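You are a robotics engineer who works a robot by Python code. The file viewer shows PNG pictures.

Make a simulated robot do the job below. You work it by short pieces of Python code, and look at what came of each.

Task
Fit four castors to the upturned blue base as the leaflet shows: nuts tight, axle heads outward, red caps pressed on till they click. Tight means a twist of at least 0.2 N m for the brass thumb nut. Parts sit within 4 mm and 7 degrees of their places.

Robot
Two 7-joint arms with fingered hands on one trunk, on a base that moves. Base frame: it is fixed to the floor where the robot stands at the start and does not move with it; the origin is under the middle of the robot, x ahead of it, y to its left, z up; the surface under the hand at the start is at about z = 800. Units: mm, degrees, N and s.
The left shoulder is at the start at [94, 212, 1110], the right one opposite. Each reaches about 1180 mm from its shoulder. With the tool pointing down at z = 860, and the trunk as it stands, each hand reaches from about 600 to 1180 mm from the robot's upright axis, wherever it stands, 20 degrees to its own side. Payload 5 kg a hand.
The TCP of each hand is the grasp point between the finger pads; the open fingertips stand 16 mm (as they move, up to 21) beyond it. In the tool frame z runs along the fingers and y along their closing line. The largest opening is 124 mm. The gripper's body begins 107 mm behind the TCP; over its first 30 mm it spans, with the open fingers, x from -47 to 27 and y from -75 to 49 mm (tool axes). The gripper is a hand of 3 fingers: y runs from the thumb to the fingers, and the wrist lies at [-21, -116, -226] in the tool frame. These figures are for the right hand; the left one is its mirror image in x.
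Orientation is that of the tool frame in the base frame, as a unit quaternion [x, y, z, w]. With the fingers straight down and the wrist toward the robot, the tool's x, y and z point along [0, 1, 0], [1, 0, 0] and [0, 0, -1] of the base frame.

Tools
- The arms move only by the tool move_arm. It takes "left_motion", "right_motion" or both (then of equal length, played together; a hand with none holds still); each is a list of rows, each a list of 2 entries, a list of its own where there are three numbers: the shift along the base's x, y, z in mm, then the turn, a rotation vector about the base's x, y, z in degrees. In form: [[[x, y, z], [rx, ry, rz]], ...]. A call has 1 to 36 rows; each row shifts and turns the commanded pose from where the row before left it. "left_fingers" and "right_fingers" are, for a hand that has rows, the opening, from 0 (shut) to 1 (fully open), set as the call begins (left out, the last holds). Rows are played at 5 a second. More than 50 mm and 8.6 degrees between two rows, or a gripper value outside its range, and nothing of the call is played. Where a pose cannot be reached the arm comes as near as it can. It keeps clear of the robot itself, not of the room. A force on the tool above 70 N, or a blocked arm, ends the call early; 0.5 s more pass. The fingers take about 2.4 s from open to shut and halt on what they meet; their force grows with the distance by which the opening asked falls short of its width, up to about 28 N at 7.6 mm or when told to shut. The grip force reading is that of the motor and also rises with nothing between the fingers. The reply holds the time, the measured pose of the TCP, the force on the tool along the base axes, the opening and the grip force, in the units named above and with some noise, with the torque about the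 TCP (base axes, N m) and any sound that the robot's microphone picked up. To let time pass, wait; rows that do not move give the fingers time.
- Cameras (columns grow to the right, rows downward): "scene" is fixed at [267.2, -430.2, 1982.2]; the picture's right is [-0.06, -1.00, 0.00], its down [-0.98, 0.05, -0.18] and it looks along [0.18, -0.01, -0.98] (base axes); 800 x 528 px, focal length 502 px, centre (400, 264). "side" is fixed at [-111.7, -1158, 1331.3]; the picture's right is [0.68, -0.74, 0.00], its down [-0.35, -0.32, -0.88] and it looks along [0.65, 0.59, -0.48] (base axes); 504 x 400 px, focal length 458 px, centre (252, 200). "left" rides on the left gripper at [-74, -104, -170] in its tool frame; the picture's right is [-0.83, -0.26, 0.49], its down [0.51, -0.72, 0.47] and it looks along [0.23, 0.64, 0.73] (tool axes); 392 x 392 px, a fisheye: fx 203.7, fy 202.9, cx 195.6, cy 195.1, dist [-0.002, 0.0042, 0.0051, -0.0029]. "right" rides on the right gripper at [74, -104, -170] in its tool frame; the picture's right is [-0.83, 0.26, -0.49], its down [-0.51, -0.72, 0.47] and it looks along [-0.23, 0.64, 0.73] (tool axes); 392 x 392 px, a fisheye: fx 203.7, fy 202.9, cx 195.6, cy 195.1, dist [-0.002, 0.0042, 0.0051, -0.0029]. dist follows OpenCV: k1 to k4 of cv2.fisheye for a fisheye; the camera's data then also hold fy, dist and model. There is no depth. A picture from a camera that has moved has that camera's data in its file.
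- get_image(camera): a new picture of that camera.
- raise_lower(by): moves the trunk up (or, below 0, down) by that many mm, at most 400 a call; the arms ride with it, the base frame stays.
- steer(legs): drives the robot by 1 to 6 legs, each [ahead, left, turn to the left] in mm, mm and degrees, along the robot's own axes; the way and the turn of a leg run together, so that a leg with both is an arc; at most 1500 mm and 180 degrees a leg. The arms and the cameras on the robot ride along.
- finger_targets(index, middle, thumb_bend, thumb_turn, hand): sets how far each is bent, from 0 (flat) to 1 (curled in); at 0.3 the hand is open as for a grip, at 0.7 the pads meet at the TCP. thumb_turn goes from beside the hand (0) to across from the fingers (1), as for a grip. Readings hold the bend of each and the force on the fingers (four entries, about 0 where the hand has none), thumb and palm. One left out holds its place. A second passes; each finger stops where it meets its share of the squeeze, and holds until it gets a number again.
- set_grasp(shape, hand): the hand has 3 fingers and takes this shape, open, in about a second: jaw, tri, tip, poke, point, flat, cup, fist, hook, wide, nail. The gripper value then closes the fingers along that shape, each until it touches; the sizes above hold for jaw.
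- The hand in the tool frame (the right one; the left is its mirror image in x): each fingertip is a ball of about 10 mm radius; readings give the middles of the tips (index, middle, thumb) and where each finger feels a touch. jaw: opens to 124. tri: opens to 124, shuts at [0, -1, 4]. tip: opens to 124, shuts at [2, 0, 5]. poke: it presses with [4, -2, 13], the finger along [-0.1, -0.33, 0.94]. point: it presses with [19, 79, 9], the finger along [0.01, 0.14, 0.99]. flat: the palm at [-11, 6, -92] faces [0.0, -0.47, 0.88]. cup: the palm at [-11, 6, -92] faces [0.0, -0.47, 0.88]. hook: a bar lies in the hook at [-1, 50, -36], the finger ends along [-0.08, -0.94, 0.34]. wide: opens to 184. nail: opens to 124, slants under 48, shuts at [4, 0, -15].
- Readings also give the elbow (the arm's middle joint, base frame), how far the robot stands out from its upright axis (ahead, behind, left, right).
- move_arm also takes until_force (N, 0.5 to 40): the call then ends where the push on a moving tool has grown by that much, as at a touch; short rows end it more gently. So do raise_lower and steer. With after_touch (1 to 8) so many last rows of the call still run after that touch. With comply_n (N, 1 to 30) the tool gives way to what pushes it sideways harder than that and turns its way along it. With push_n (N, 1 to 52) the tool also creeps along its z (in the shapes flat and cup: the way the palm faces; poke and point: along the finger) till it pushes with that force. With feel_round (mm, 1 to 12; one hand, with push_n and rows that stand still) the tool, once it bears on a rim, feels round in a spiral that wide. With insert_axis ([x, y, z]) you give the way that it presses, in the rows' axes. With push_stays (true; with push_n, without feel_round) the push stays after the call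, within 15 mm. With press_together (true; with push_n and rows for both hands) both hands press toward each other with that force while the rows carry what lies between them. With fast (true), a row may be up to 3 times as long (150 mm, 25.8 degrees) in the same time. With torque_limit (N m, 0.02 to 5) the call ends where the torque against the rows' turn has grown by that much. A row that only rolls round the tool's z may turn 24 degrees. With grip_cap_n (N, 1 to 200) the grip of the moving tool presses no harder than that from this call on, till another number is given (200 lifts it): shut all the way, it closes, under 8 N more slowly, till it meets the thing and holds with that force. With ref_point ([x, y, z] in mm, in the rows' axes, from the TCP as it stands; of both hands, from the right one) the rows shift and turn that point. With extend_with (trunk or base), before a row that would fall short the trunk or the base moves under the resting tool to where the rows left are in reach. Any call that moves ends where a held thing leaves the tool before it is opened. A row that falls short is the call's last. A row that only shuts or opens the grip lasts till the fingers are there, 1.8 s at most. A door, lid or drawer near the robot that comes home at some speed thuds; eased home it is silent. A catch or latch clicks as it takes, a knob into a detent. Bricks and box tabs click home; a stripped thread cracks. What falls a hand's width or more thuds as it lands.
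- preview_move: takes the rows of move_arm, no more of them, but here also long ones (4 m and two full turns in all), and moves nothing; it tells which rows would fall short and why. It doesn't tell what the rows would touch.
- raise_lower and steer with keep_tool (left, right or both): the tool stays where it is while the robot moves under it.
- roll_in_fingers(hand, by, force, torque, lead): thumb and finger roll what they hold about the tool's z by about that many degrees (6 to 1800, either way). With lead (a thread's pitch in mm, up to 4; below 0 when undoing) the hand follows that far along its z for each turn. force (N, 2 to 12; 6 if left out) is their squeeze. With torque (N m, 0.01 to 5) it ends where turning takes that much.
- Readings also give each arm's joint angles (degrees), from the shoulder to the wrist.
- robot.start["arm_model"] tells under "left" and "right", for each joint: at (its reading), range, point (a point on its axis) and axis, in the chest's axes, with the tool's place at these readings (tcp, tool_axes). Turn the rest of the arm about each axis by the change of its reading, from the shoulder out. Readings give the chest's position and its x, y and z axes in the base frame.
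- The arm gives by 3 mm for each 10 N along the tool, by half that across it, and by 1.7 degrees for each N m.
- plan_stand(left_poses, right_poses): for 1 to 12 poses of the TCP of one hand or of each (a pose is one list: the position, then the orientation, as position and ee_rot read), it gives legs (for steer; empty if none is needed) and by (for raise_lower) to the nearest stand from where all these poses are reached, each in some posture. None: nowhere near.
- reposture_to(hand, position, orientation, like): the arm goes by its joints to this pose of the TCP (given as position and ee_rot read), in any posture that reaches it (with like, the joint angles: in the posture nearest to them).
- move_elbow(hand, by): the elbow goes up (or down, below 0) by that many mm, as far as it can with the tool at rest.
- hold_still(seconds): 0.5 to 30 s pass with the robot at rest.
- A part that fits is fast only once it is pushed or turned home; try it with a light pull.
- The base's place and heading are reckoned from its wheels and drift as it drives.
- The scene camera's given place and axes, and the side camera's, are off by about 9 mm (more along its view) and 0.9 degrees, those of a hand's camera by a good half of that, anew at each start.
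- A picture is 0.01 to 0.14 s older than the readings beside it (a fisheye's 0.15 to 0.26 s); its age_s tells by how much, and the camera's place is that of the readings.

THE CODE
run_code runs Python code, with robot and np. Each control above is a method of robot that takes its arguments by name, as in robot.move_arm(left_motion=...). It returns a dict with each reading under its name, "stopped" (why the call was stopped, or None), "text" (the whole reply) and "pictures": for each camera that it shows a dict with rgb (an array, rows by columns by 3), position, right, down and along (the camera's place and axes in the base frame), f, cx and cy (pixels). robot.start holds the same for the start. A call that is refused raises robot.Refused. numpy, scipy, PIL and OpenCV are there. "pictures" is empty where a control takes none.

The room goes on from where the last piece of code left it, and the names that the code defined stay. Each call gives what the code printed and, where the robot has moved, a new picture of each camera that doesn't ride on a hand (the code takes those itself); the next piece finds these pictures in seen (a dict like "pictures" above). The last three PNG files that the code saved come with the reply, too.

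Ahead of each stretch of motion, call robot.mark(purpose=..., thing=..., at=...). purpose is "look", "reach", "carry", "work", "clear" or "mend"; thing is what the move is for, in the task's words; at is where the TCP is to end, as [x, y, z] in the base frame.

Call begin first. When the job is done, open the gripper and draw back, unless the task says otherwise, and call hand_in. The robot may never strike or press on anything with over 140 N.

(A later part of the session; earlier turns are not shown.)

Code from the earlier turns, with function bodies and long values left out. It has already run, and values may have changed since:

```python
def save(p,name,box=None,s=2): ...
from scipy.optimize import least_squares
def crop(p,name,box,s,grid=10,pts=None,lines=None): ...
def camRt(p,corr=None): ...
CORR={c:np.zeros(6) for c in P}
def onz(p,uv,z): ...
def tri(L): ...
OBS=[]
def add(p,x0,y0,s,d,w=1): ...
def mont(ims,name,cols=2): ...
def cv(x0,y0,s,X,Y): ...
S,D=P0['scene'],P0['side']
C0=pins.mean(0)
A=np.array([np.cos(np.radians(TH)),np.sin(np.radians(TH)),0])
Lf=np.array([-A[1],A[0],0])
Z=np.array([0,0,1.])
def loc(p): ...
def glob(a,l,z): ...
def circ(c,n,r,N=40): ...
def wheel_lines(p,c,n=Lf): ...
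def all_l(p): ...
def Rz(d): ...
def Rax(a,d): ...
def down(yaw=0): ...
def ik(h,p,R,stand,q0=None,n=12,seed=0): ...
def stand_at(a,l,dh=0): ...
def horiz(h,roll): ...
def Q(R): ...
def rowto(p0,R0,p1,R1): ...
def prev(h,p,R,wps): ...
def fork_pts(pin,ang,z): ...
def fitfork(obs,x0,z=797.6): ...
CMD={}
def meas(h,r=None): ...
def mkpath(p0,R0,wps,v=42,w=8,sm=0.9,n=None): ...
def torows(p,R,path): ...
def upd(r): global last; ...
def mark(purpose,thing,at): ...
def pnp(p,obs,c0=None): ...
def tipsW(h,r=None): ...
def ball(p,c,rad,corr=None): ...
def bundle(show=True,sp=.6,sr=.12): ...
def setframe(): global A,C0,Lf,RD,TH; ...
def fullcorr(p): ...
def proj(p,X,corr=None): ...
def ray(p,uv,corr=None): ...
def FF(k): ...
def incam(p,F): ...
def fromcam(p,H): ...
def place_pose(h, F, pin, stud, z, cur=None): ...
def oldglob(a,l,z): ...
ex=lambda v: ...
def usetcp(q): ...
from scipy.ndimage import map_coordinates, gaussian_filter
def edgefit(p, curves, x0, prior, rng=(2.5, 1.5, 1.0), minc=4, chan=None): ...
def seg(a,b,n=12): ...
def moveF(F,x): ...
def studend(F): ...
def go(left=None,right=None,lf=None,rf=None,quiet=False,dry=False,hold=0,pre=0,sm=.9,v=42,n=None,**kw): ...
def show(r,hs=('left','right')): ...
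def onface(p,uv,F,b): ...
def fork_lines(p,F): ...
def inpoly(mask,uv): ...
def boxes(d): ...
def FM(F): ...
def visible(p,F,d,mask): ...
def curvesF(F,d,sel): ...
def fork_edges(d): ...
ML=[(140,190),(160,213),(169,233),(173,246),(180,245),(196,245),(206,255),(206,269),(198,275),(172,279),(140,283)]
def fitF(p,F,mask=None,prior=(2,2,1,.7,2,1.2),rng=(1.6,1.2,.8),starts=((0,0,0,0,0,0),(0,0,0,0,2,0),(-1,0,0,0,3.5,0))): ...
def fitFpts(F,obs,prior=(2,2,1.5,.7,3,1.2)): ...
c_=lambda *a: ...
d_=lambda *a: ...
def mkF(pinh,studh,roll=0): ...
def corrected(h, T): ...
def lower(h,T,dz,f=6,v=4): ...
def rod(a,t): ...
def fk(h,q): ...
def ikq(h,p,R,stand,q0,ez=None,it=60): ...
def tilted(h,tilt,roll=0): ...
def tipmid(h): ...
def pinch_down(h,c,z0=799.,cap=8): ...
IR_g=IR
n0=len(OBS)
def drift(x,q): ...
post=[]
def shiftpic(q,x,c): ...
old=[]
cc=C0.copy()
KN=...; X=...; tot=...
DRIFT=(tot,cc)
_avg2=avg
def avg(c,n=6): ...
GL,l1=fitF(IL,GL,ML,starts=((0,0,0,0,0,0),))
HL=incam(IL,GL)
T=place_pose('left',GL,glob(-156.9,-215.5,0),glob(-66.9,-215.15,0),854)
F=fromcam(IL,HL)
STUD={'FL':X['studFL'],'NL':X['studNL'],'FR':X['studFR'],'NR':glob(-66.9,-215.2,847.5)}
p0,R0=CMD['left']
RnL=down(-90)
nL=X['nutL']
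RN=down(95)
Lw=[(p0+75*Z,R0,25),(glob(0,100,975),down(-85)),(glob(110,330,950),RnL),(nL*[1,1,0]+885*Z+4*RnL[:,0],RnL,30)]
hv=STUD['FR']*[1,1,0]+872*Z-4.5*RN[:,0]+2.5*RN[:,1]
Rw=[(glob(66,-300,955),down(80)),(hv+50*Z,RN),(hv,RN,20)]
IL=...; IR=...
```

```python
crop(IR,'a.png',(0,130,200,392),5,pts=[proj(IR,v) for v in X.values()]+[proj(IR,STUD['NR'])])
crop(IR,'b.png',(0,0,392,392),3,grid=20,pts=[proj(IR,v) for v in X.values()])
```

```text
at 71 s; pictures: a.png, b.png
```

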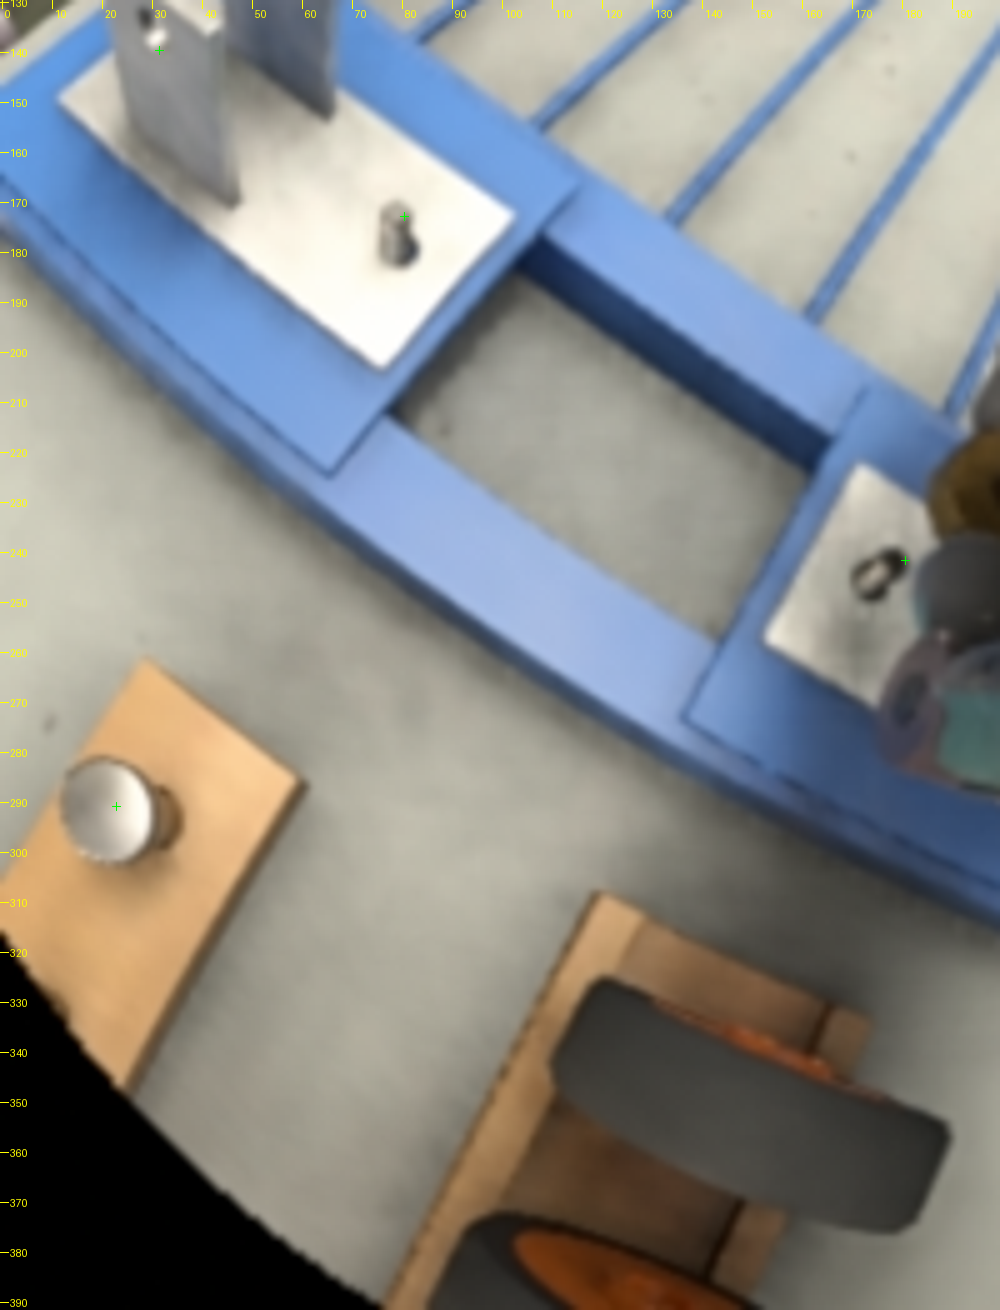

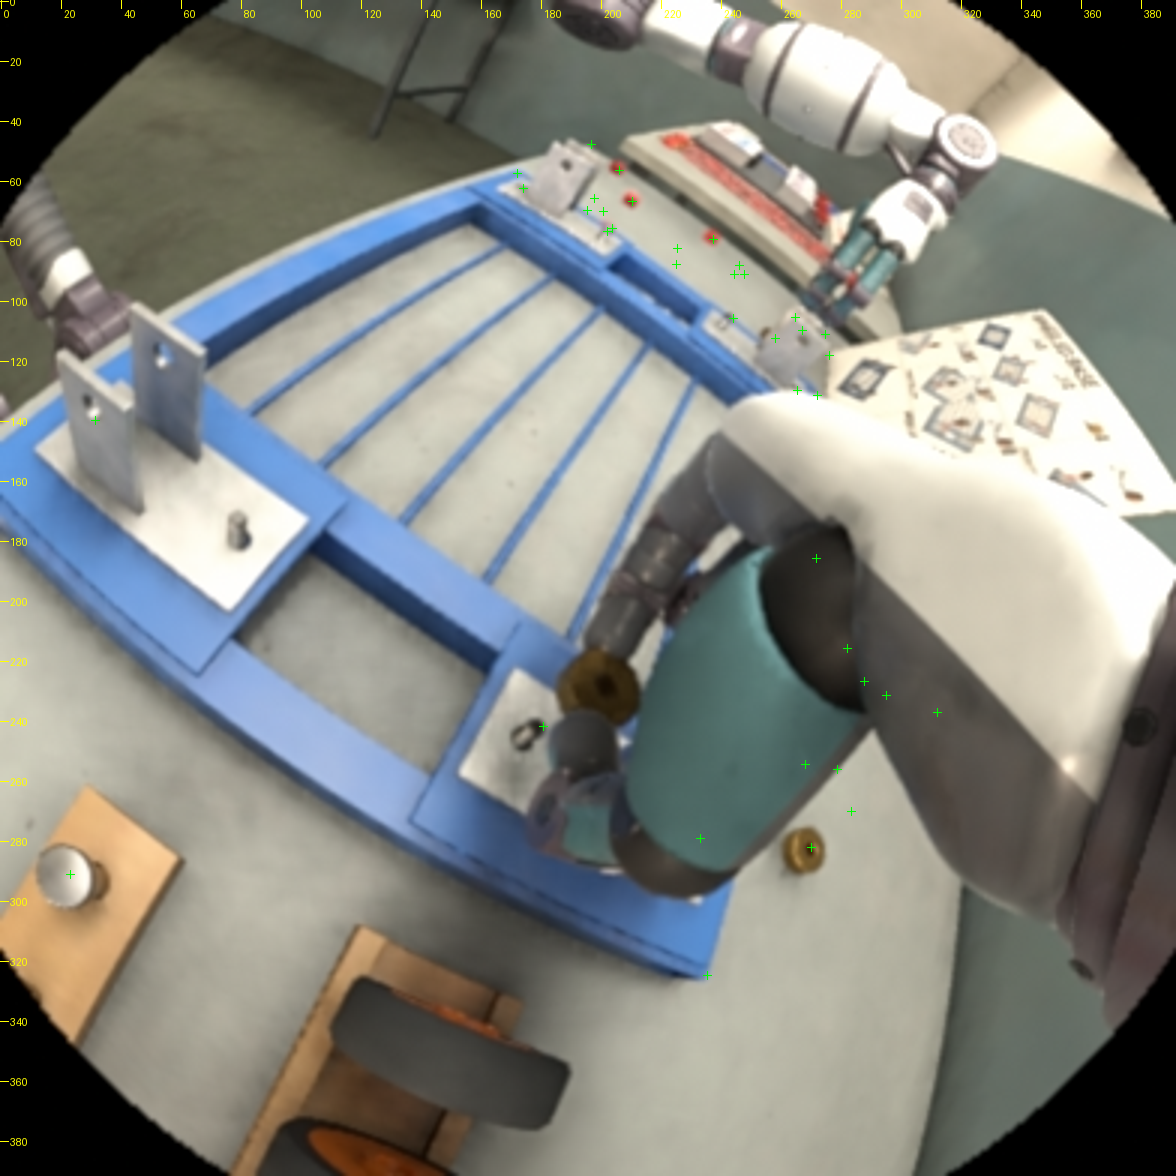

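```python
add(IR,140,190,8,dict(studFR=(306,421)))
add(IR,0,130,5,dict(studNR=(395,215),ax1=(105,810)))
add(IR,0,0,3,dict(nutR=(807,849),bFR=(706,979),capA=(711,237),capB=(630,199),capC=(617,167)),w=.7)
add(D,130,100,4,dict(studNR=(491,568)))
X=bundle(sp=.4,sr=.08); setframe()
for k in ['studFL','studNL','studFR','studNR','pinFL','pinNL','pinFR','pinNR','nutL','nutN','nutR']: print(k,loc(X[k]))
def arc(c,n,r,a0,a1,N,ref):
    n=n/np.linalg.norm(n); a=ref-(ref@n)*n; a/=np.linalg.norm(a); b=np.cross(n,a); t=np.radians(np.linspace(a0,a1,N)); return c+r*(np.outer(np.cos(t),a)+np.outer(np.sin(t),b))
# nut top centre from its hole, at the height it has in the hand
p,R=IR['tcp']; ztop=p[2]+(812.9-796.9)
nut=onz(IR,np.array([201.4,228.4]),ztop); print('nut',loc(nut),'in tool',R.T@(nut-p))
st=onz(IR,cv(140,190,8,306,421),847.5); print('stud',loc(st),'from base',loc(onz(IR,cv(140,190,8,271,452),831.4)))
g=IR_g; pg,Rg_=g['tcp']; print('at grasp',Rg_.T@(onz(g,cv(140,180,6,372,292),812.9)-pg))
mont([crop(IR,None,(175,205,225,255),14,lines=[proj(IR,circ(nut,Z,13.2)),proj(IR,circ(nut-12*Z,Z,13.2)),proj(IR,circ(nut,Z,4))]),crop(IR,None,(160,225,195,260),20,lines=[proj(IR,circ(st,Z,3.7)),proj(IR,circ(st-16.1*Z,Z,4.75))])],'a.png')
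```

```text
{'scene': array([ 4.55,  1.71,  8.99, -0.67,  0.72, -0.5 ]), 'side': array([ 1.05, -0.67,  9.52,  0.41, -0.29,  0.23]), 'left': array([ 5.25,  0.85, -5.1 , -0.14,  0.39, -0.21]), 'right': array([ 6.28,  1.72,  5.57, -0.56, -0.25, -0.  ])}
[('left', array([ 0.12,  0.23,  0.16, -0.11,  0.04,  0.05])), ('right', array([ 0.15, -0.07, -0.25, -0.01,  0.03, -0.02])), ('left', array([ 0.02, -0.38, -0.76,  0.02, -0.03, -0.13])), ('left', array([ 0.03,  0.04, -0.03, -0.01,  0.01,  0.01])), ('left', array([ 0.18,  0.05, -0.09,  0.05,  0.05,  0.05])), ('left', array([-0.11, -0.15,  0.07,  0.02, -0.02, -0.02])), ('right', array([-0.01,  0.06,  0.29, -0.01,  0.01,  0.03])), ('left', array([-0.26, -0.12,  0.05,  0.03, -0.06, -0.03])), ('right', array([-0.24,  0.1 , -0.08, -0.02, -0.05,  0.01])), ('left', array([-0.12,  0.2 , -0.  , -0.03, -0.02,  0.01])), ('left', array([ 0.14,  0.09,  0.17, -0.  ,  0.05,  0.01])), ('right', array([ 0.03,  0.47, -0.2 ,  0.02, -0.03, -0.04])), ('left', array([-0.05,  0.09,  0.03, -0.03, -0.02, -0.  ])), ('right', array([ 0.62, -0.08,  0.3 , -0.03,  0.17,  0.03]))]
KN [('left', array([-0.1, -0.1])), ('left', array([1.9, 1.5])), ('scene', array([-0.4, -0. ])), ('scene', array([ 0. , -1.3])), ('right', array([-0.7, -0.5])), ('right', array([-1.4, -1.4])), ('side', array([ 0.1, -0.5])), ('side', array([0.3, 0.2])), ('right', array([-0.8, -1.3])), ('left', array([ 0.2, -0.9]))]
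cost 76.00904818968101 545
[ 565.34 -471.14  833.7 ] -17.950677441825672 430.8606418840807 313.9133181765748
studFL [ 67.58 215.69 847.55]
studNL [-66.76 215.77 847.4 ]
studFR [  66.86 -214.61  847.01]
studNR [ -67.06 -214.31  847.36]
pinFL [157.46 215.72 833.53]
pinNL [-156.97  215.14  833.62]
pinFR [ 156.46 -215.19  833.73]
pinNR [-156.94 -215.67  833.91]
nutL [132.1  349.05 812.56]
nutN [-172.   -387.47  812.85]
nutR [ 246.17 -177.96  812.99]
nut [  70.25 -210.65  889.  ] in tool [  0.71  -0.32 -16.  ]
stud [  66.37 -215.04  847.5 ] from base [  68.   -214.19  831.4 ]
at grasp [  1.85  -0.72 -15.99]
at 71 s; pictures: a.png
```

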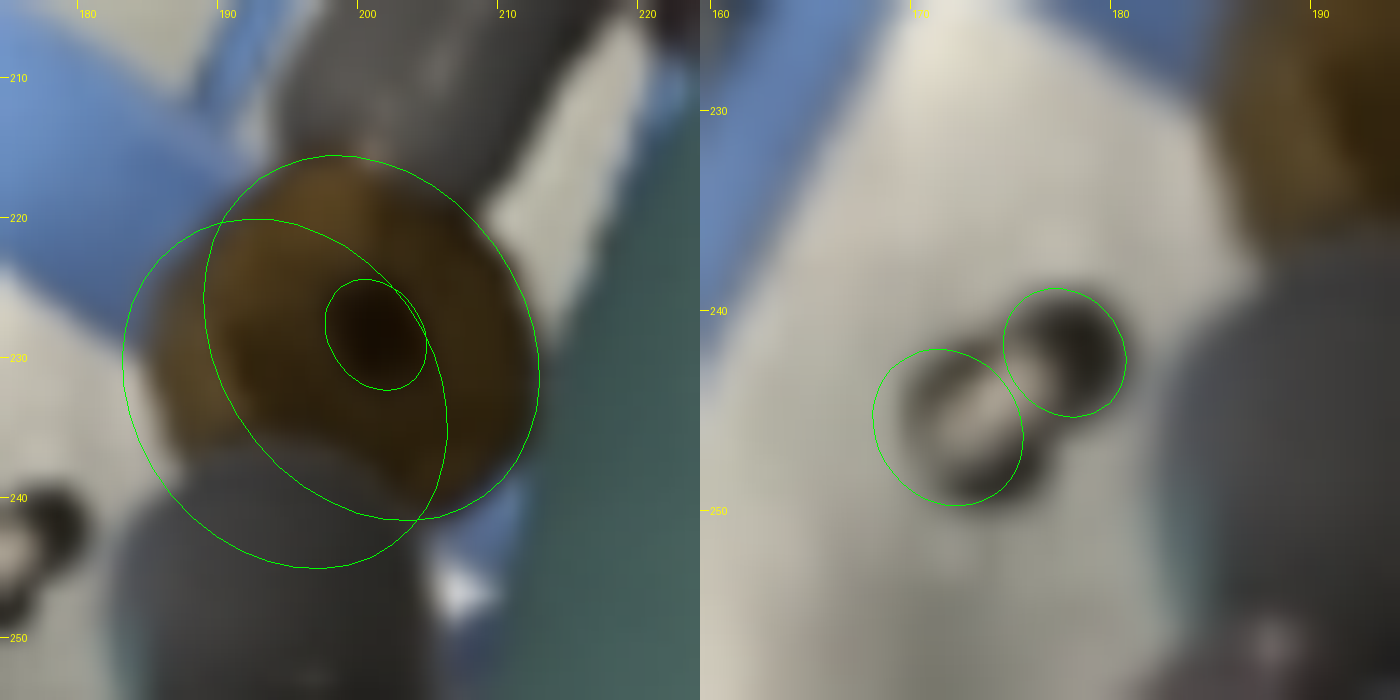

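```python
pm,Rm=meas('right'); T=(pm-3.3*A-4.0*Lf-22*Z,Rm)
CMD['right']=meas('right')
r=go(right=[T],v=10,sm=0,hold=1)
r=lower('right',T,16,f=2.5,v=2)
IR=avg('right'); S1=avg('scene')
mont([crop(IR,None,(160,200,240,280),8,lines=[ball(IR,t,9) for t in IR['tips']],pts=[proj(IR,X['studFR'])])],'a.png',1)
```

```text
t 71.8  {}
right loc [  68.5 -214.8  850.8] err [ 0.9 -0.5 -0.2] [0. 0. 0.] F [ 0.1 -0.4 -0.6] M [ 0.02 -0.02 -0.02] w 19.4 gf 8.3
   q [-42, 136, 65, 86, 136, -58, -71] elb [-255. -570. 1177.] tips [[5.1, 18.0, -14.8], [-11.5, -3.3, -71.4], [2.5, -23.2, -16.7]] ff [6.9, 0.1, 0.0, 0.0, 6.9, 0.0] touch [[5.3, 11.2, -14.7], None, [3.1, -14.3, -15.3]]
t 74.1  {}
right loc [  67.5 -214.5  835.4] err [ 0.7 -0.6  0.2] [ 0. -0. -0.] F [2.  0.2 0.5] M [0.   0.02 0.02] w 19.2 gf 8.1
   q [-43, 136, 65, 86, 136, -58, -71] elb [-251. -566. 1170.] tips [[5.1, 18.0, -14.8], [-11.5, -3.3, -71.4], [2.4, -22.7, -16.7]] ff [7.2, 0.0, 0.1, 0.0, 7.2, 0.0] touch [[3.4, 11.2, -15.0], None, [2.6, -14.0, -15.2]]
at 74 s; pictures: scene, side, a.png
```

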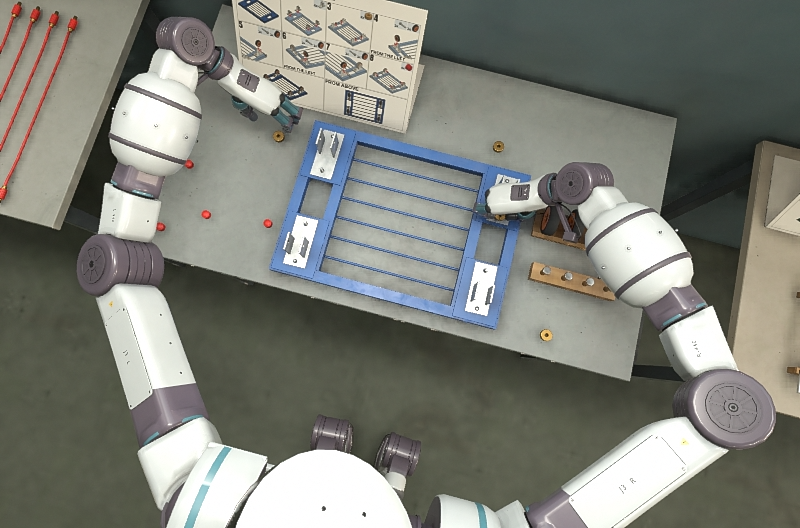

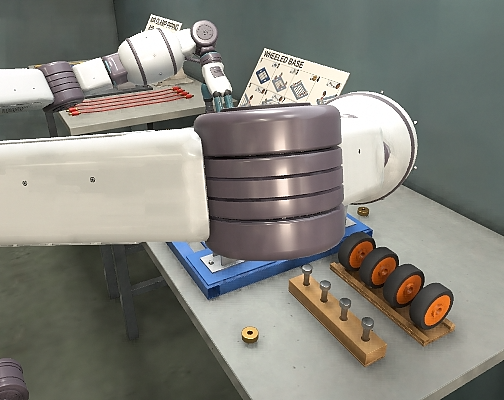

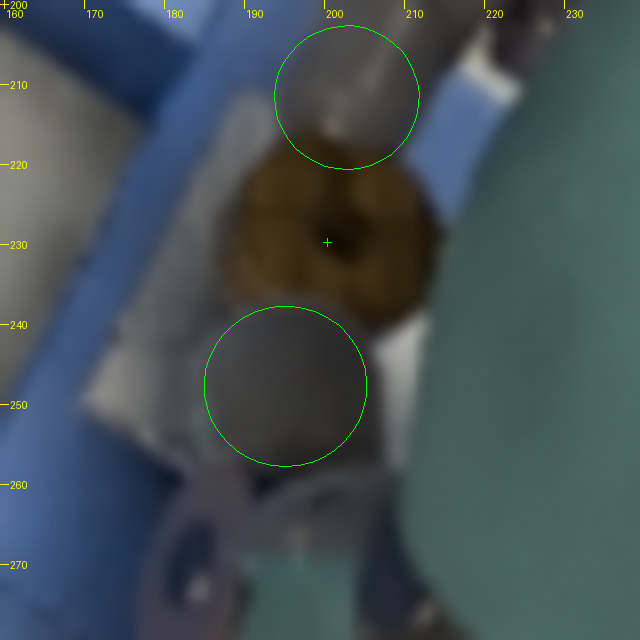

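```python
p,R=CMD['right']
r=go(right=[(p+1.0*A-9*Z,R,1.5)],sm=0,until_force=2.5)
IR=avg('right')
mont([crop(IR,None,(160,200,240,280),8,lines=[ball(IR,t,9) for t in IR['tips']],pts=[proj(IR,X['studFR'])])],'a.png',1)
```

```text
t 75.3 STOP stopped in row 4 (right hand): the force on the tool changed by as much as was asked; the commanded pose now lies on the row's line, as far along as t {}
right loc [  69.3 -214.7  833.1] err [0. 0. 0.] [0. 0. 0.] F [ 4.  -0.2  0.6] M [ 0.    0.05 -0.02] w 19.4 gf 8.2
   q [-43, 136, 65, 86, 136, -57, -71] elb [-252. -568. 1171.] tips [[5.1, 18.0, -14.8], [-11.5, -3.3, -71.4], [2.9, -22.5, -17.6]] ff [7.4, 0.0, 0.0, 0.0, 7.1, 0.1] touch [[5.8, 10.7, -14.7], None, [4.6, -14.0, -17.2]]
at 75 s; pictures: scene, side, a.png
```

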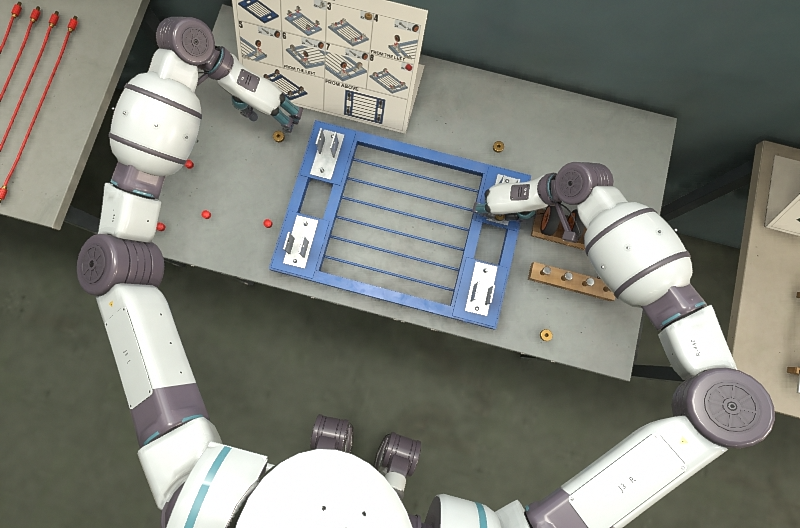

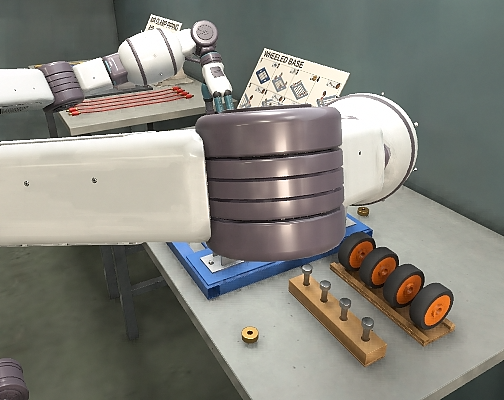

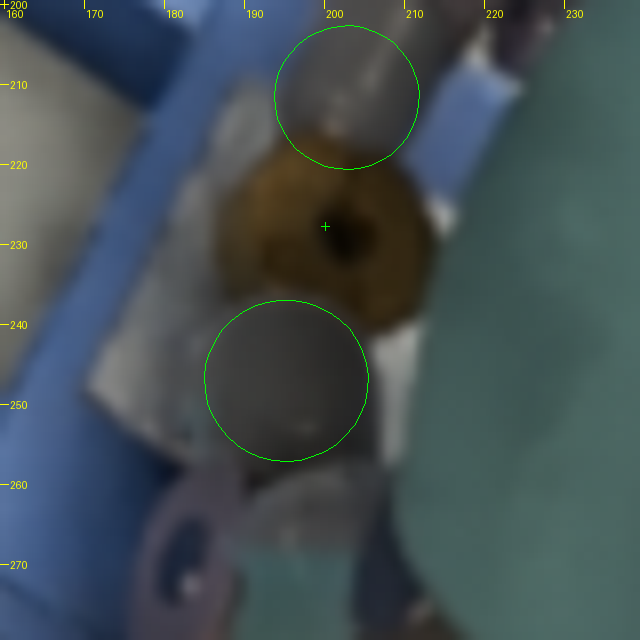

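```python
mark('work','brass thumb nut',CMD['right'][0]-5*Z)
r=go(right=[CMD['right']],hold=3,comply_n=1)
IR=avg('right'); print(loc(tipmid('right')))
mont([crop(IR,None,(160,200,240,280),8,lines=[ball(IR,t,9) for t in IR['tips']],pts=[proj(IR,X['studFR'])])],'a.png',1)
```

```text
t 76.3  {}
right loc [  69.3 -214.7  833.1] err [0. 0. 0.] [0. 0. 0.] F [3.9 1.2 0.2] M [ 0.01  0.08 -0.02] w 19.4 gf 8.3
   q [-43, 136, 65, 86, 136, -57, -71] elb [-252. -568. 1171.] tips [[5.1, 18.0, -14.8], [-11.5, -3.3, -71.4], [2.9, -22.5, -17.6]] ff [7.5, 0.0, 0.1, 0.0, 7.1, 0.0] touch [[4.6, 10.9, -15.6], None, [3.5, -13.7, -16.4]]
[  65.49 -217.21  849.3 ]
at 76 s; pictures: scene, side, a.png
```

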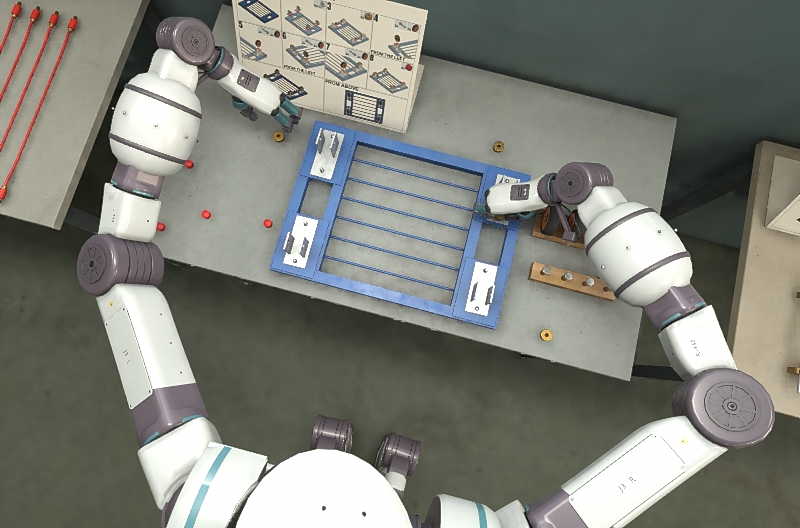

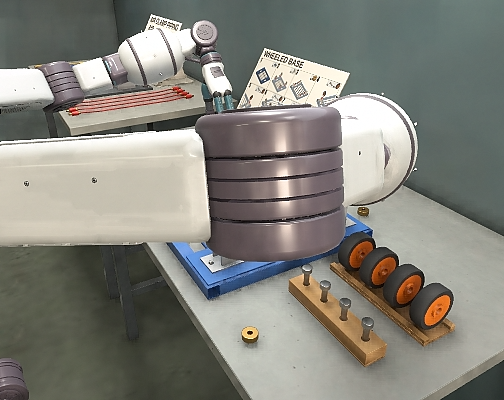

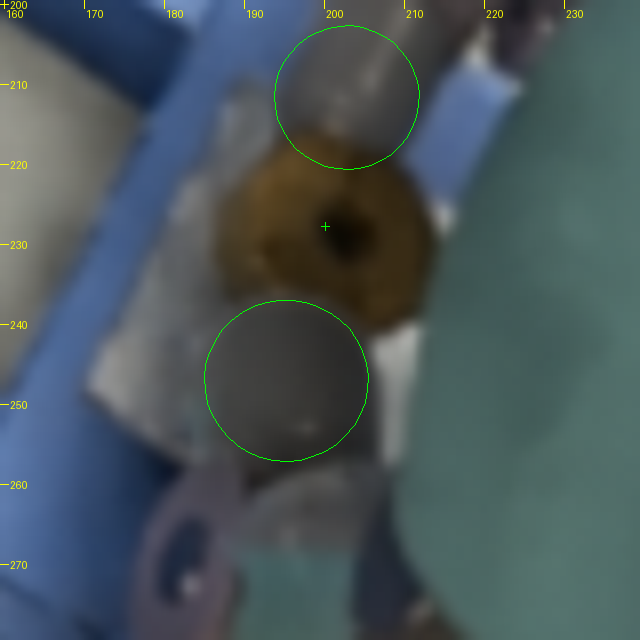

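```python
p,R=CMD['right']
r=go(right=[(p+2.5*A+1.3*Lf-3*Z,R,2)],rf=.26,pre=2,sm=0,hold=1)
IR0=avg('right')
r=upd(robot.roll_in_fingers(hand='right',by=360,force=6,torque=0.3,lead=1.0)); CMD['right']=meas('right'); show(r,('right',)); print([l for l in r['text'].split('\n') if not l.startswith(('left','right_'))][:5])
IR=avg('right')
mont([crop(q,None,(160,200,240,280),8,lines=[ball(q,t,9) for t in q['tips']],pts=[proj(q,X['studFR'])]) for q in(IR0,IR)],'a.png')
```

```text
t 78.6  {}
right loc [  69.9 -213.3  828.7] err [-1.9  0.1 -1.4] [-0.1 -0.   0.1] F [0.2 1.1 0.4] M [-0.02 -0.02  0.02] w 33.0 gf 0.1
   q [-43, 136, 65, 86, 136, -57, -71] elb [-252. -569. 1169.] tips [[3.9, 27.1, -14.0], [-12.8, -3.8, -57.4], [4.0, -27.1, -16.7]]
t 105.5  {'fingers rolled': 359.0, 'strokes': 12}
right loc [  70.3 -214.   827.7] err [0. 0. 0.] [0. 0. 0.] F [ 0.3 -0.   0.2] M [ 0.01 -0.03 -0.03] w 25.6 gf 0.1
   q [-43, 136, 65, 86, 136, -57, -72] elb [-252. -569. 1169.] tips [[12.1, 21.7, -14.2], [-13.4, -4.1, -60.8], [-4.9, -23.6, -16.1]]
['time: 105.5', 'trunk travel left (down, up): [-300.0, 263.0]', 'robot x, y, heading: [-123.4, -301.3, -17.9]', 'stands out: [917.0, 294.0, 645.0, 613.0]', 'chest position: [-51.4, -322.6, 1121.2]']
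at 106 s; pictures: scene, side, a.png
```

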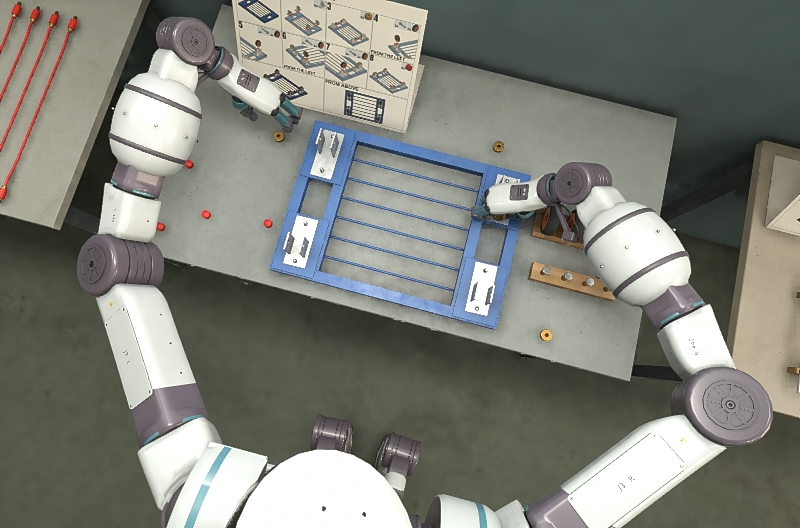

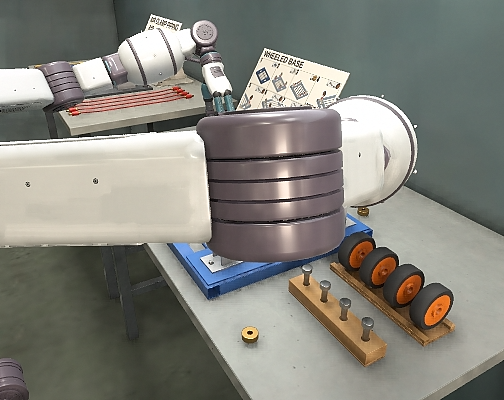

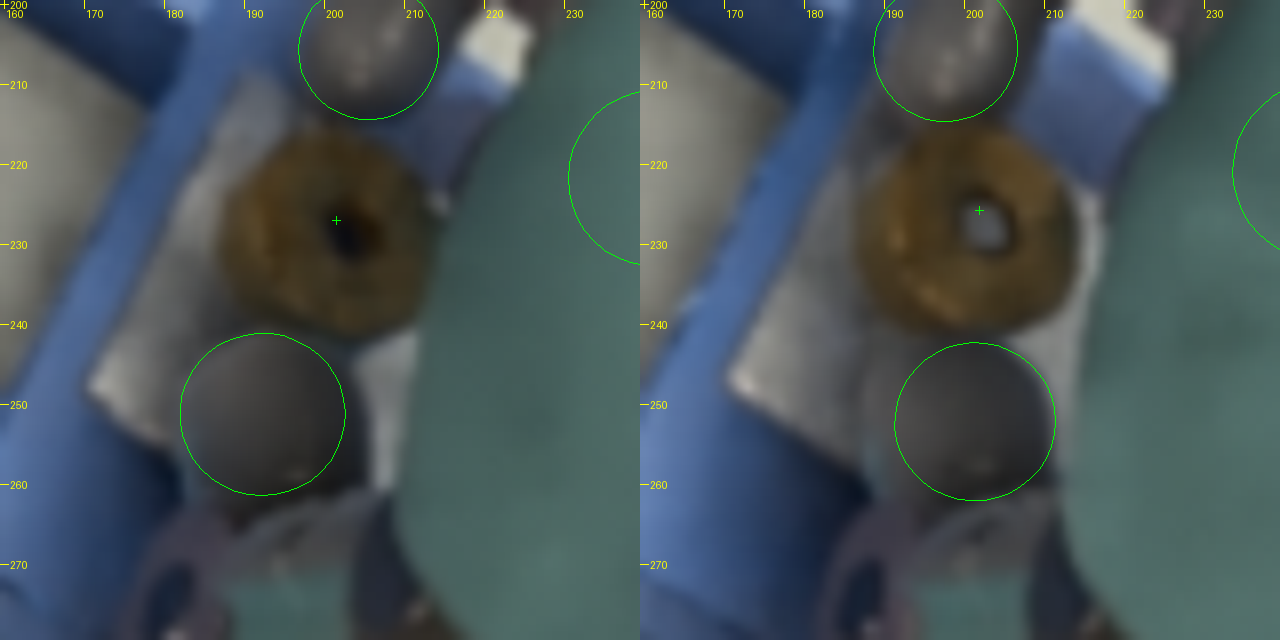

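```python
import datetime; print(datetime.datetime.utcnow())
def roll(h,by=900,lead=.1,force=6,torque=.3):
    r=upd(robot.roll_in_fingers(hand=h,by=by,force=force,torque=torque,lead=lead)); CMD[h]=meas(h); show(r,(h,)); return r
r=roll('right')
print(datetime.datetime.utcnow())
IR0=IR; IR=avg('right')
mont([crop(q,None,(170,200,230,260),9,pts=[proj(q,X['studFR'])]) for q in(IR0,IR)],'a.png')
```

```text
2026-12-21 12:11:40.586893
t 177.5 STOP the twist at the wrist rose to the torque asked for {'fingers rolled': 811.0, 'strokes': 26}
right loc [  64.8 -212.9  828.1] err [0. 0. 0.] [0. 0. 0.] F [-4.7  0.9  2.6] M [ 0.06 -0.1   0.14] w 28.1 gf 0.0
   q [-30, 134, 47, 101, 120, -28, -25] elb [-285. -583. 1240.] tips [[5.3, 22.3, -15.0], [-13.1, -3.6, -57.0], [3.1, -25.5, -17.1]] ff [4.0, 3.5, 0.1, 0.1, 0.0, 0.1] touch [[9.2, 17.6, -4.8], [-23.2, 36.0, -35.7], None]
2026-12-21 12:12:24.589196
at 177 s; pictures: scene, side, a.png
```

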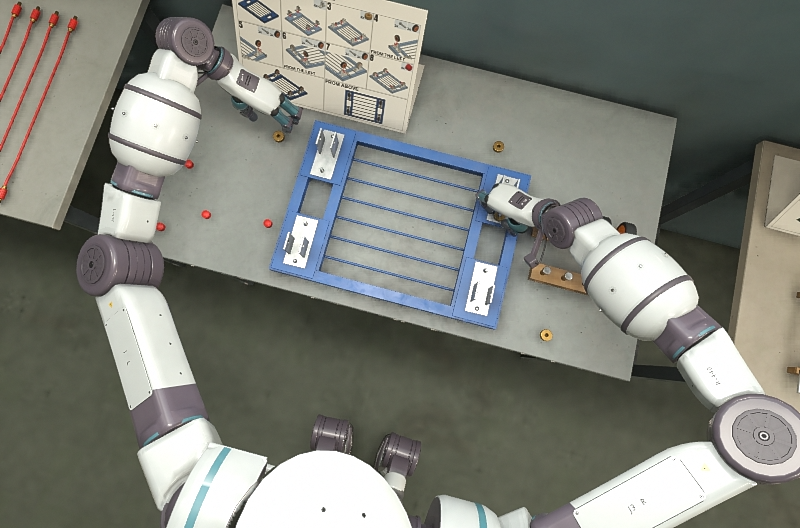

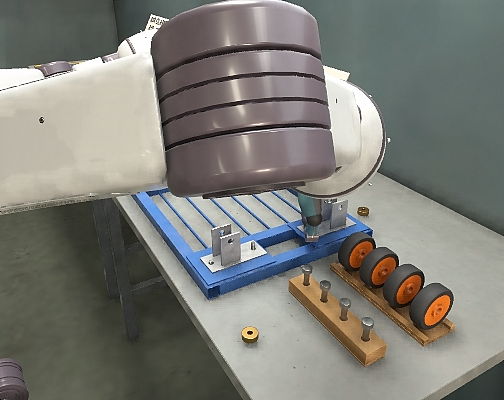

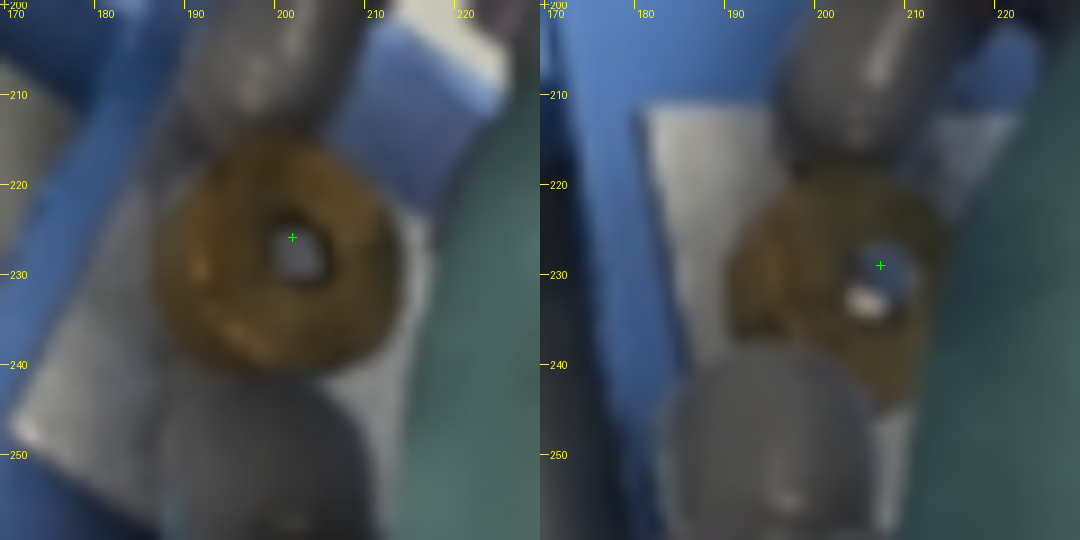

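```python
def over(h,c,yaw,z,off=(4.2,-1.2)):
    R=down(yaw); s=1 if h=='right' else -1
    return c*[1,1,0]+z*Z-s*off[0]*R[:,0]-off[1]*R[:,1],R
def yawof(h): y=meas(h)[1][:,1]; return np.degrees(np.arctan2(y@Lf,y@A))
print(yawof('right'))
sFR=glob(67.2,-214.8,0)
T=over('right',sFR,122,829)
mark('work','brass thumb nut',T[0])
r=go(right=[over('right',sFR,80,830.5),T],rf=.29,hold=1,sm=0)
IR=avg('right'); print(loc(tipmid('right')))
mont([crop(q,None,(170,195,230,260),9,pts=[proj(q,X['studFR']),proj(q,tipmid('right'))]) for q in(IR,)],'a.png',1)
```

```text
58.66709431647224
t 179.6  {}
right loc [  74.  -212.1  827.9] err [ 3.9 -0.5 -1.1] [0.  0.3 0.1] F [0.  0.  0.1] M [ 0.02 -0.    0.  ] w 37.1 gf 0.0
   q [-48, 142, 70, 76, 138, -77, -95] elb [-217. -525. 1151.] tips [[3.8, 28.3, -15.3], [-12.5, -4.2, -55.0], [3.2, -29.6, -16.8]] ff [0.6, 0.0, 0.0, 0.1, 0.1, 0.0] touch [[8.8, 22.7, -4.3], None, None]
[  71.47 -214.48  843.96]
at 180 s; pictures: scene, side, a.png
```

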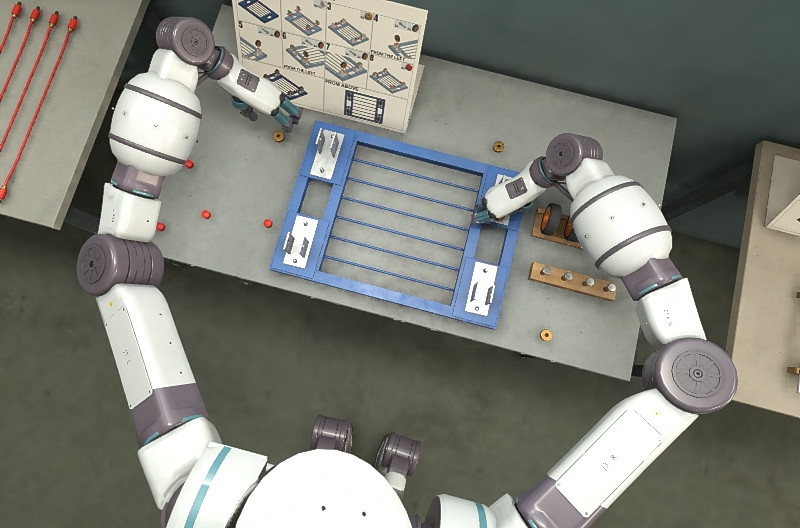

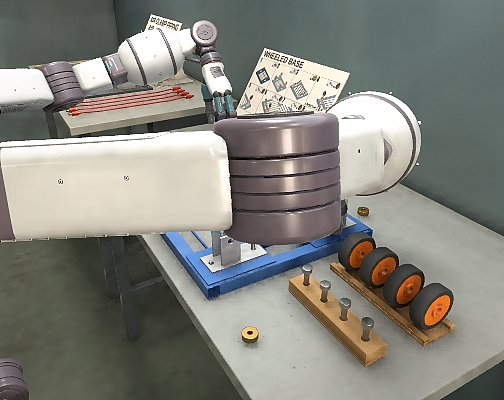

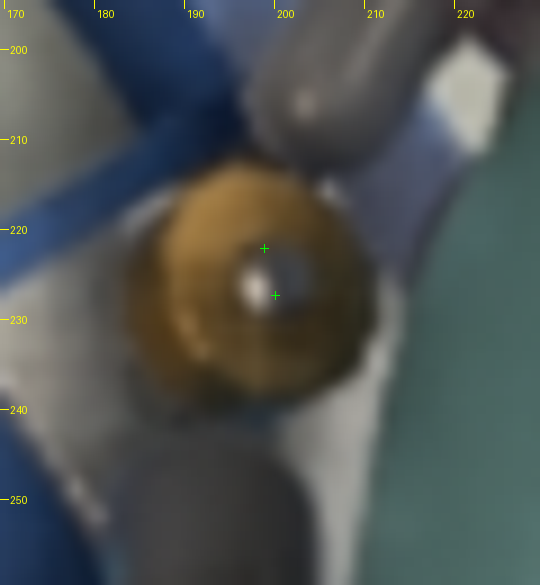

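```python
S1=avg('scene',12)
def patchshift(a,b,u,v,w=9):
    ga=a['rgb'].astype(np.float32); gb=b['rgb'].astype(np.float32)
    yy,xx=np.mgrid[-w:w+1,-w:w+1]; u=round(u);v=round(v); T_=ga[v-w:v+w+1,u-w:u+w+1]
    def f(x): return np.concatenate([(map_coordinates(gb[...,k],[yy+v+x[1],xx+u+x[0]],order=3)*x[2]-T_[...,k]).ravel() for k in range(3)])
    s=least_squares(f,[0,0,1],loss='soft_l1',f_scale=8,diff_step=None,x_scale=[1,1,.1]); return s.x[:2],np.median(np.abs(s.fun))
for k in ['bFL','bNL','bFR','nutL','nutR','capD','leafL','leafR','ax1']:
    print(k,patchshift(S,S1,*proj(S,X[k]),w=6))
print('bNR now',loc(onz(S1,np.array([495.6,328.3]),822.5)),loc(X['bNR']))
mont([crop(q,None,(440,140,560,340),5) for q in(S,S1)],'a.png')
```

```text
bFL (array([ 0.01, -0.04]), np.float64(4.26996652886163))
bNL (array([0., 0.]), np.float64(2.102039337158203))
bFR (array([0., 0.]), np.float64(79.36924743652344))
nutL (array([-0.01, -0.01]), np.float64(10.73576229744856))
nutR (array([-0.,  0.]), np.float64(1.543798919310575))
capD (array([0.  , 0.01]), np.float64(3.01063985800846))
leafL (array([ 0., -0.]), np.float64(28.52606201171875))
leafR (array([ 0.05, -0.02]), np.float64(2.068417459504545))
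ax1 (array([ 0., -0.]), np.float64(8.918380737304688))
bNR now [-188.81 -270.03  822.5 ] [-188.99 -269.98  823.24]
at 180 s; pictures: a.png
```

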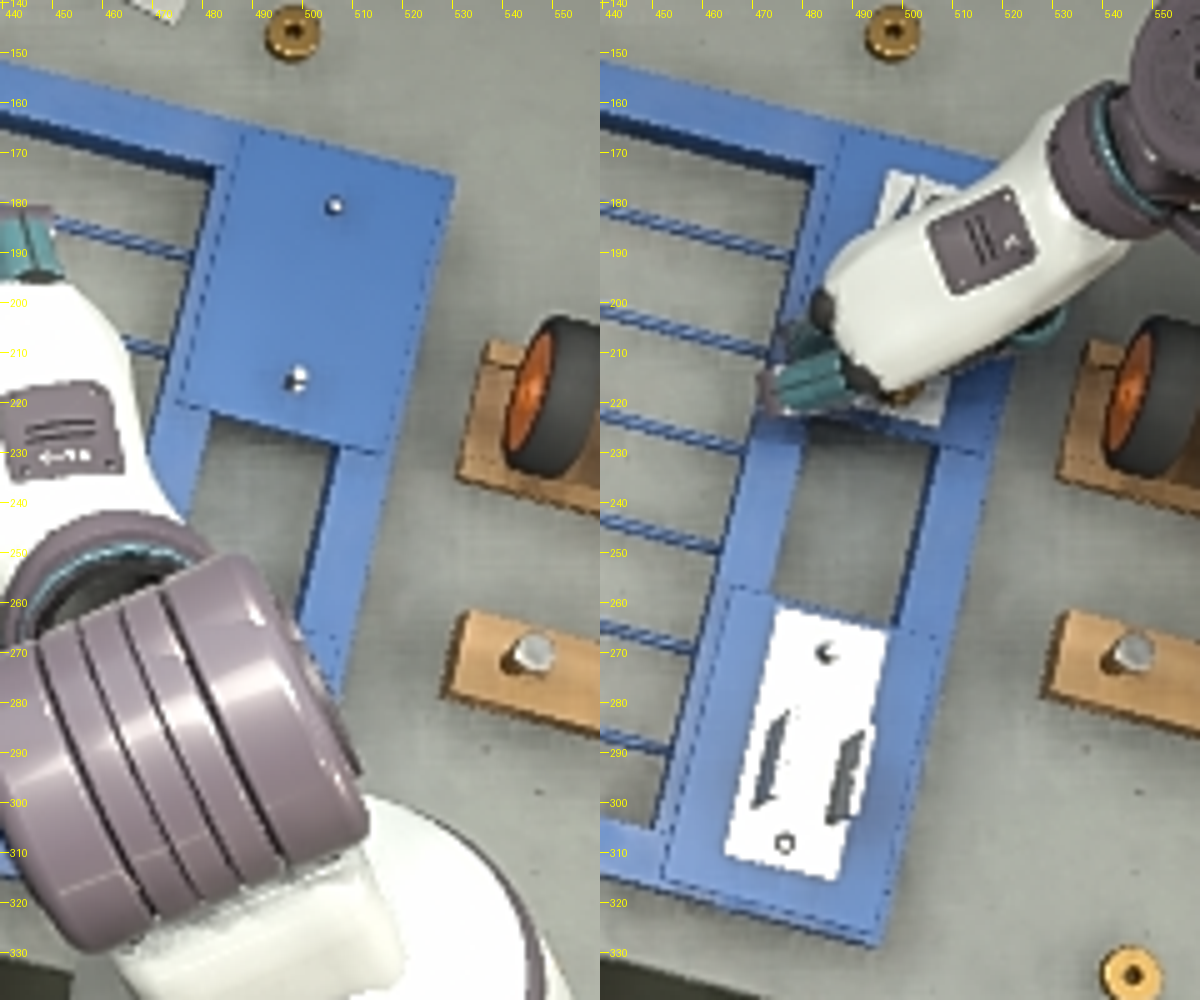

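```python
CMD['right']=meas('right'); p,R=CMD['right']
r=go(right=[(p+0.7*Z,R)],rf=0,grip_cap_n=200,hold=3)
IR1=avg('right'); print(loc(tipmid('right')))
def tighten(h,deg,lim=.33,step=2.5):
    p,R=CMD[h]; c=tipmid(h); n=int(deg/step)
    path=[(c+Rz(-step*i)@(p-c),Rz(-step*i)@R) for i in range(1,n+1)]
    r=upd(robot.move_arm(**{h+'_motion':torows(p,R,path)},torque_limit=lim)); CMD[h]=meas(h) if r['stopped'] else path[-1]; show(r,(h,)); print('yaw',yawof(h)); return r
r=tighten('right',35)
IR=avg('right')
mont([crop(q,None,(170,195,230,260),9,pts=[proj(q,X['studFR'])]) for q in(IR1,IR)],'a.png')
```

```text
t 181.5  {}
right loc [  73.6 -212.   827.6] err [-0.4  0.1 -1. ] [-0.1 -0.   0. ] F [-0.4  1.  -0.2] M [-0.01  0.02  0.01] w 20.4 gf 21.8
   q [-48, 142, 70, 76, 138, -77, -95] elb [-217. -525. 1151.] tips [[5.7, 20.7, -15.5], [-12.7, -4.4, -66.1], [3.1, -20.0, -15.9]] ff [15.9, 0.0, 0.0, 0.0, 13.5, 0.0] touch [[4.7, 13.0, -15.4], None, [5.0, -12.2, -16.7]]
[  69.72 -214.02  843.32]
t 185.3  {}
right loc [  76.2 -215.5  828.2] err [ 1.8 -0.6 -0.4] [-0.2 -0.1  0.6] F [12.9  1.3  0.9] M [0.06 0.24 0.31] w 16.9 gf 28.2
   q [-43, 135, 65, 88, 134, -53, -64] elb [-259. -575. 1171.] tips [[5.3, 18.8, -14.9], [-12.1, -3.4, -70.7], [0.4, -18.6, -16.7]] ff [22.8, 0.1, 0.0, 0.0, 28.2, 0.0] touch [[5.7, 11.0, -15.0], None, [4.0, -13.2, -16.8]]
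yaw 87.6691110255237
at 185 s; pictures: scene, side, a.png
```

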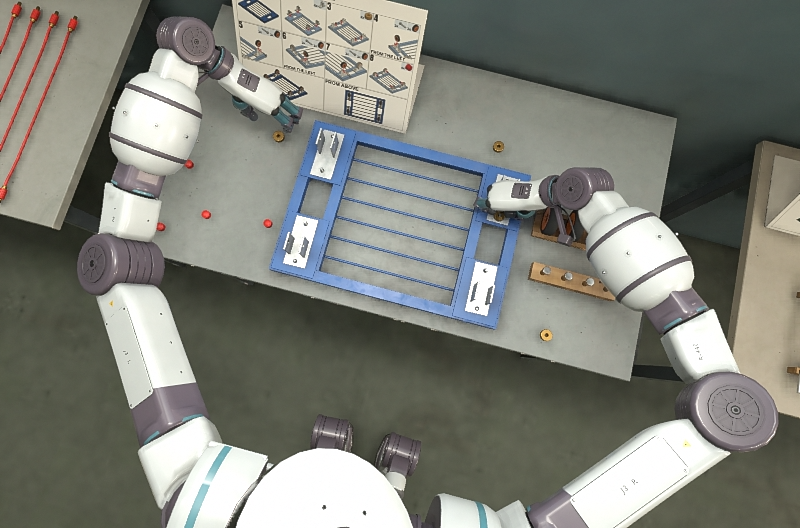

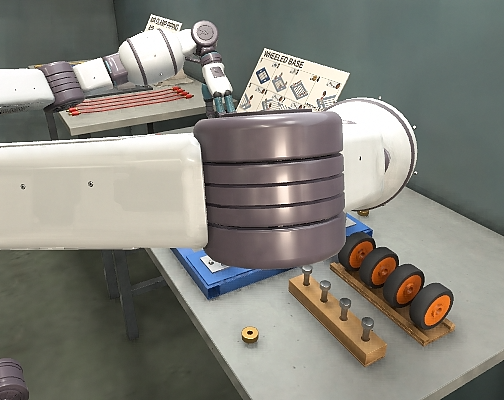

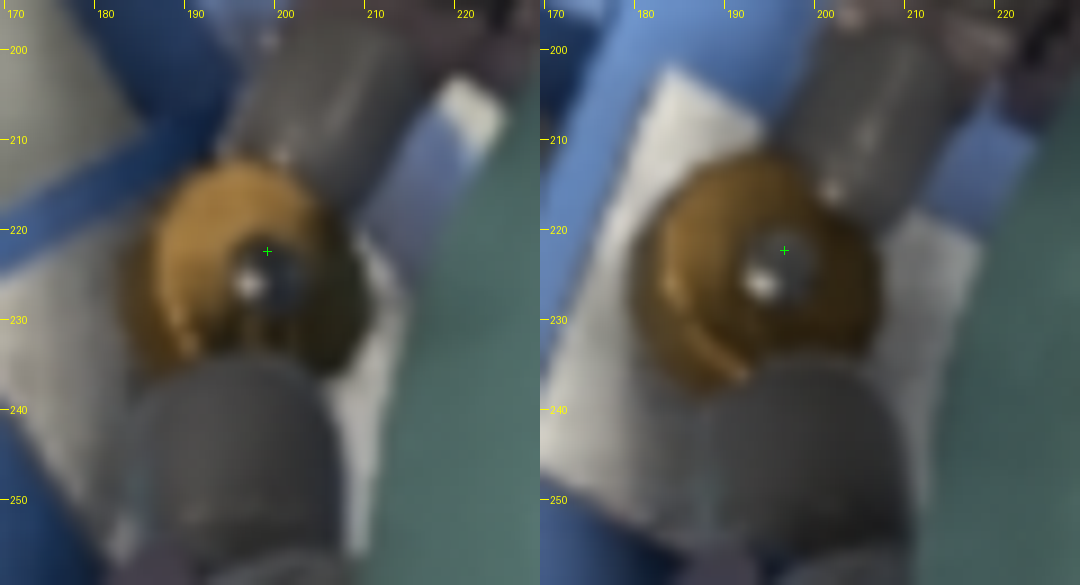

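```python
for q,uv in[(IR1,cv(170,195,9,270,272)),(IR,cv(170,195,9,785-540,262))]: OBS.append((q,'studFR',uv,.6))
CMD['right']=meas('right'); q0,Q0=CMD['right']; CMD['left']=meas('left')
mark('reach','brass thumb nut',X['nutL'])
r=upd(robot.set_grasp(shape='nail',hand='left'))
TL=over('left',X['nutL'],-62,828); TR=over('right',X['nutN'],75,828)
Lw=[(TL[0]+40*Z,TL[1]),TL+(12,)]
Rw=[(q0+85*Z-8*A,Q0,22),(glob(-100,-340,945),down(80)),(TR[0]+50*Z,TR[1]),TR+(20,)]
if go(left=Lw,right=Rw,dry=True):
    r=go(left=Lw,right=Rw,lf=.31,rf=.31,pre=3,hold=2)
    IL=avg('left'); IR=avg('right')
    mont([crop(q,None,b,8,lines=[ball(q,t,9) for t in q['tips'][[0,2]]]+[proj(q,circ(X[k],Z,12.8))]) for q,b,k in((IL,(165,195,245,275),'nutL'),(IR,(150,195,230,275),'nutN'))],'a.png')
```

```text
16 rows; ['every row is in reach']
t 192.8  {}
left loc [135.8 348.6 831.4] err [-0.5 -1.4  3.4] [ 0.2 -0.2 -0.1] F [-0.2  0.   0.4] M [ 0.01 -0.02 -0.03] w 38.0 gf 0.0
   q [97, 53, -50, 74, 96, -76, -50] elb [-331.  527.  986.] tips [[-3.9, 29.3, -13.9], [11.8, -3.7, -55.8], [-2.5, -30.1, -16.1]]
right loc [-171.1 -386.7  828.9] err [-3.4  0.7  0.9] [ 0.   0.  -0.5] F [ 0.3 -0.3 -0.2] M [ 0.02 -0.02  0.02] w 39.8 gf 0.1
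   q [-25, 94, 51, 123, 114, -54, -49] elb [-555. -734. 1122.] tips [[4.7, 29.9, -15.1], [-12.0, -4.8, -57.4], [3.6, -30.0, -15.7]]
at 193 s; pictures: scene, side, a.png
```

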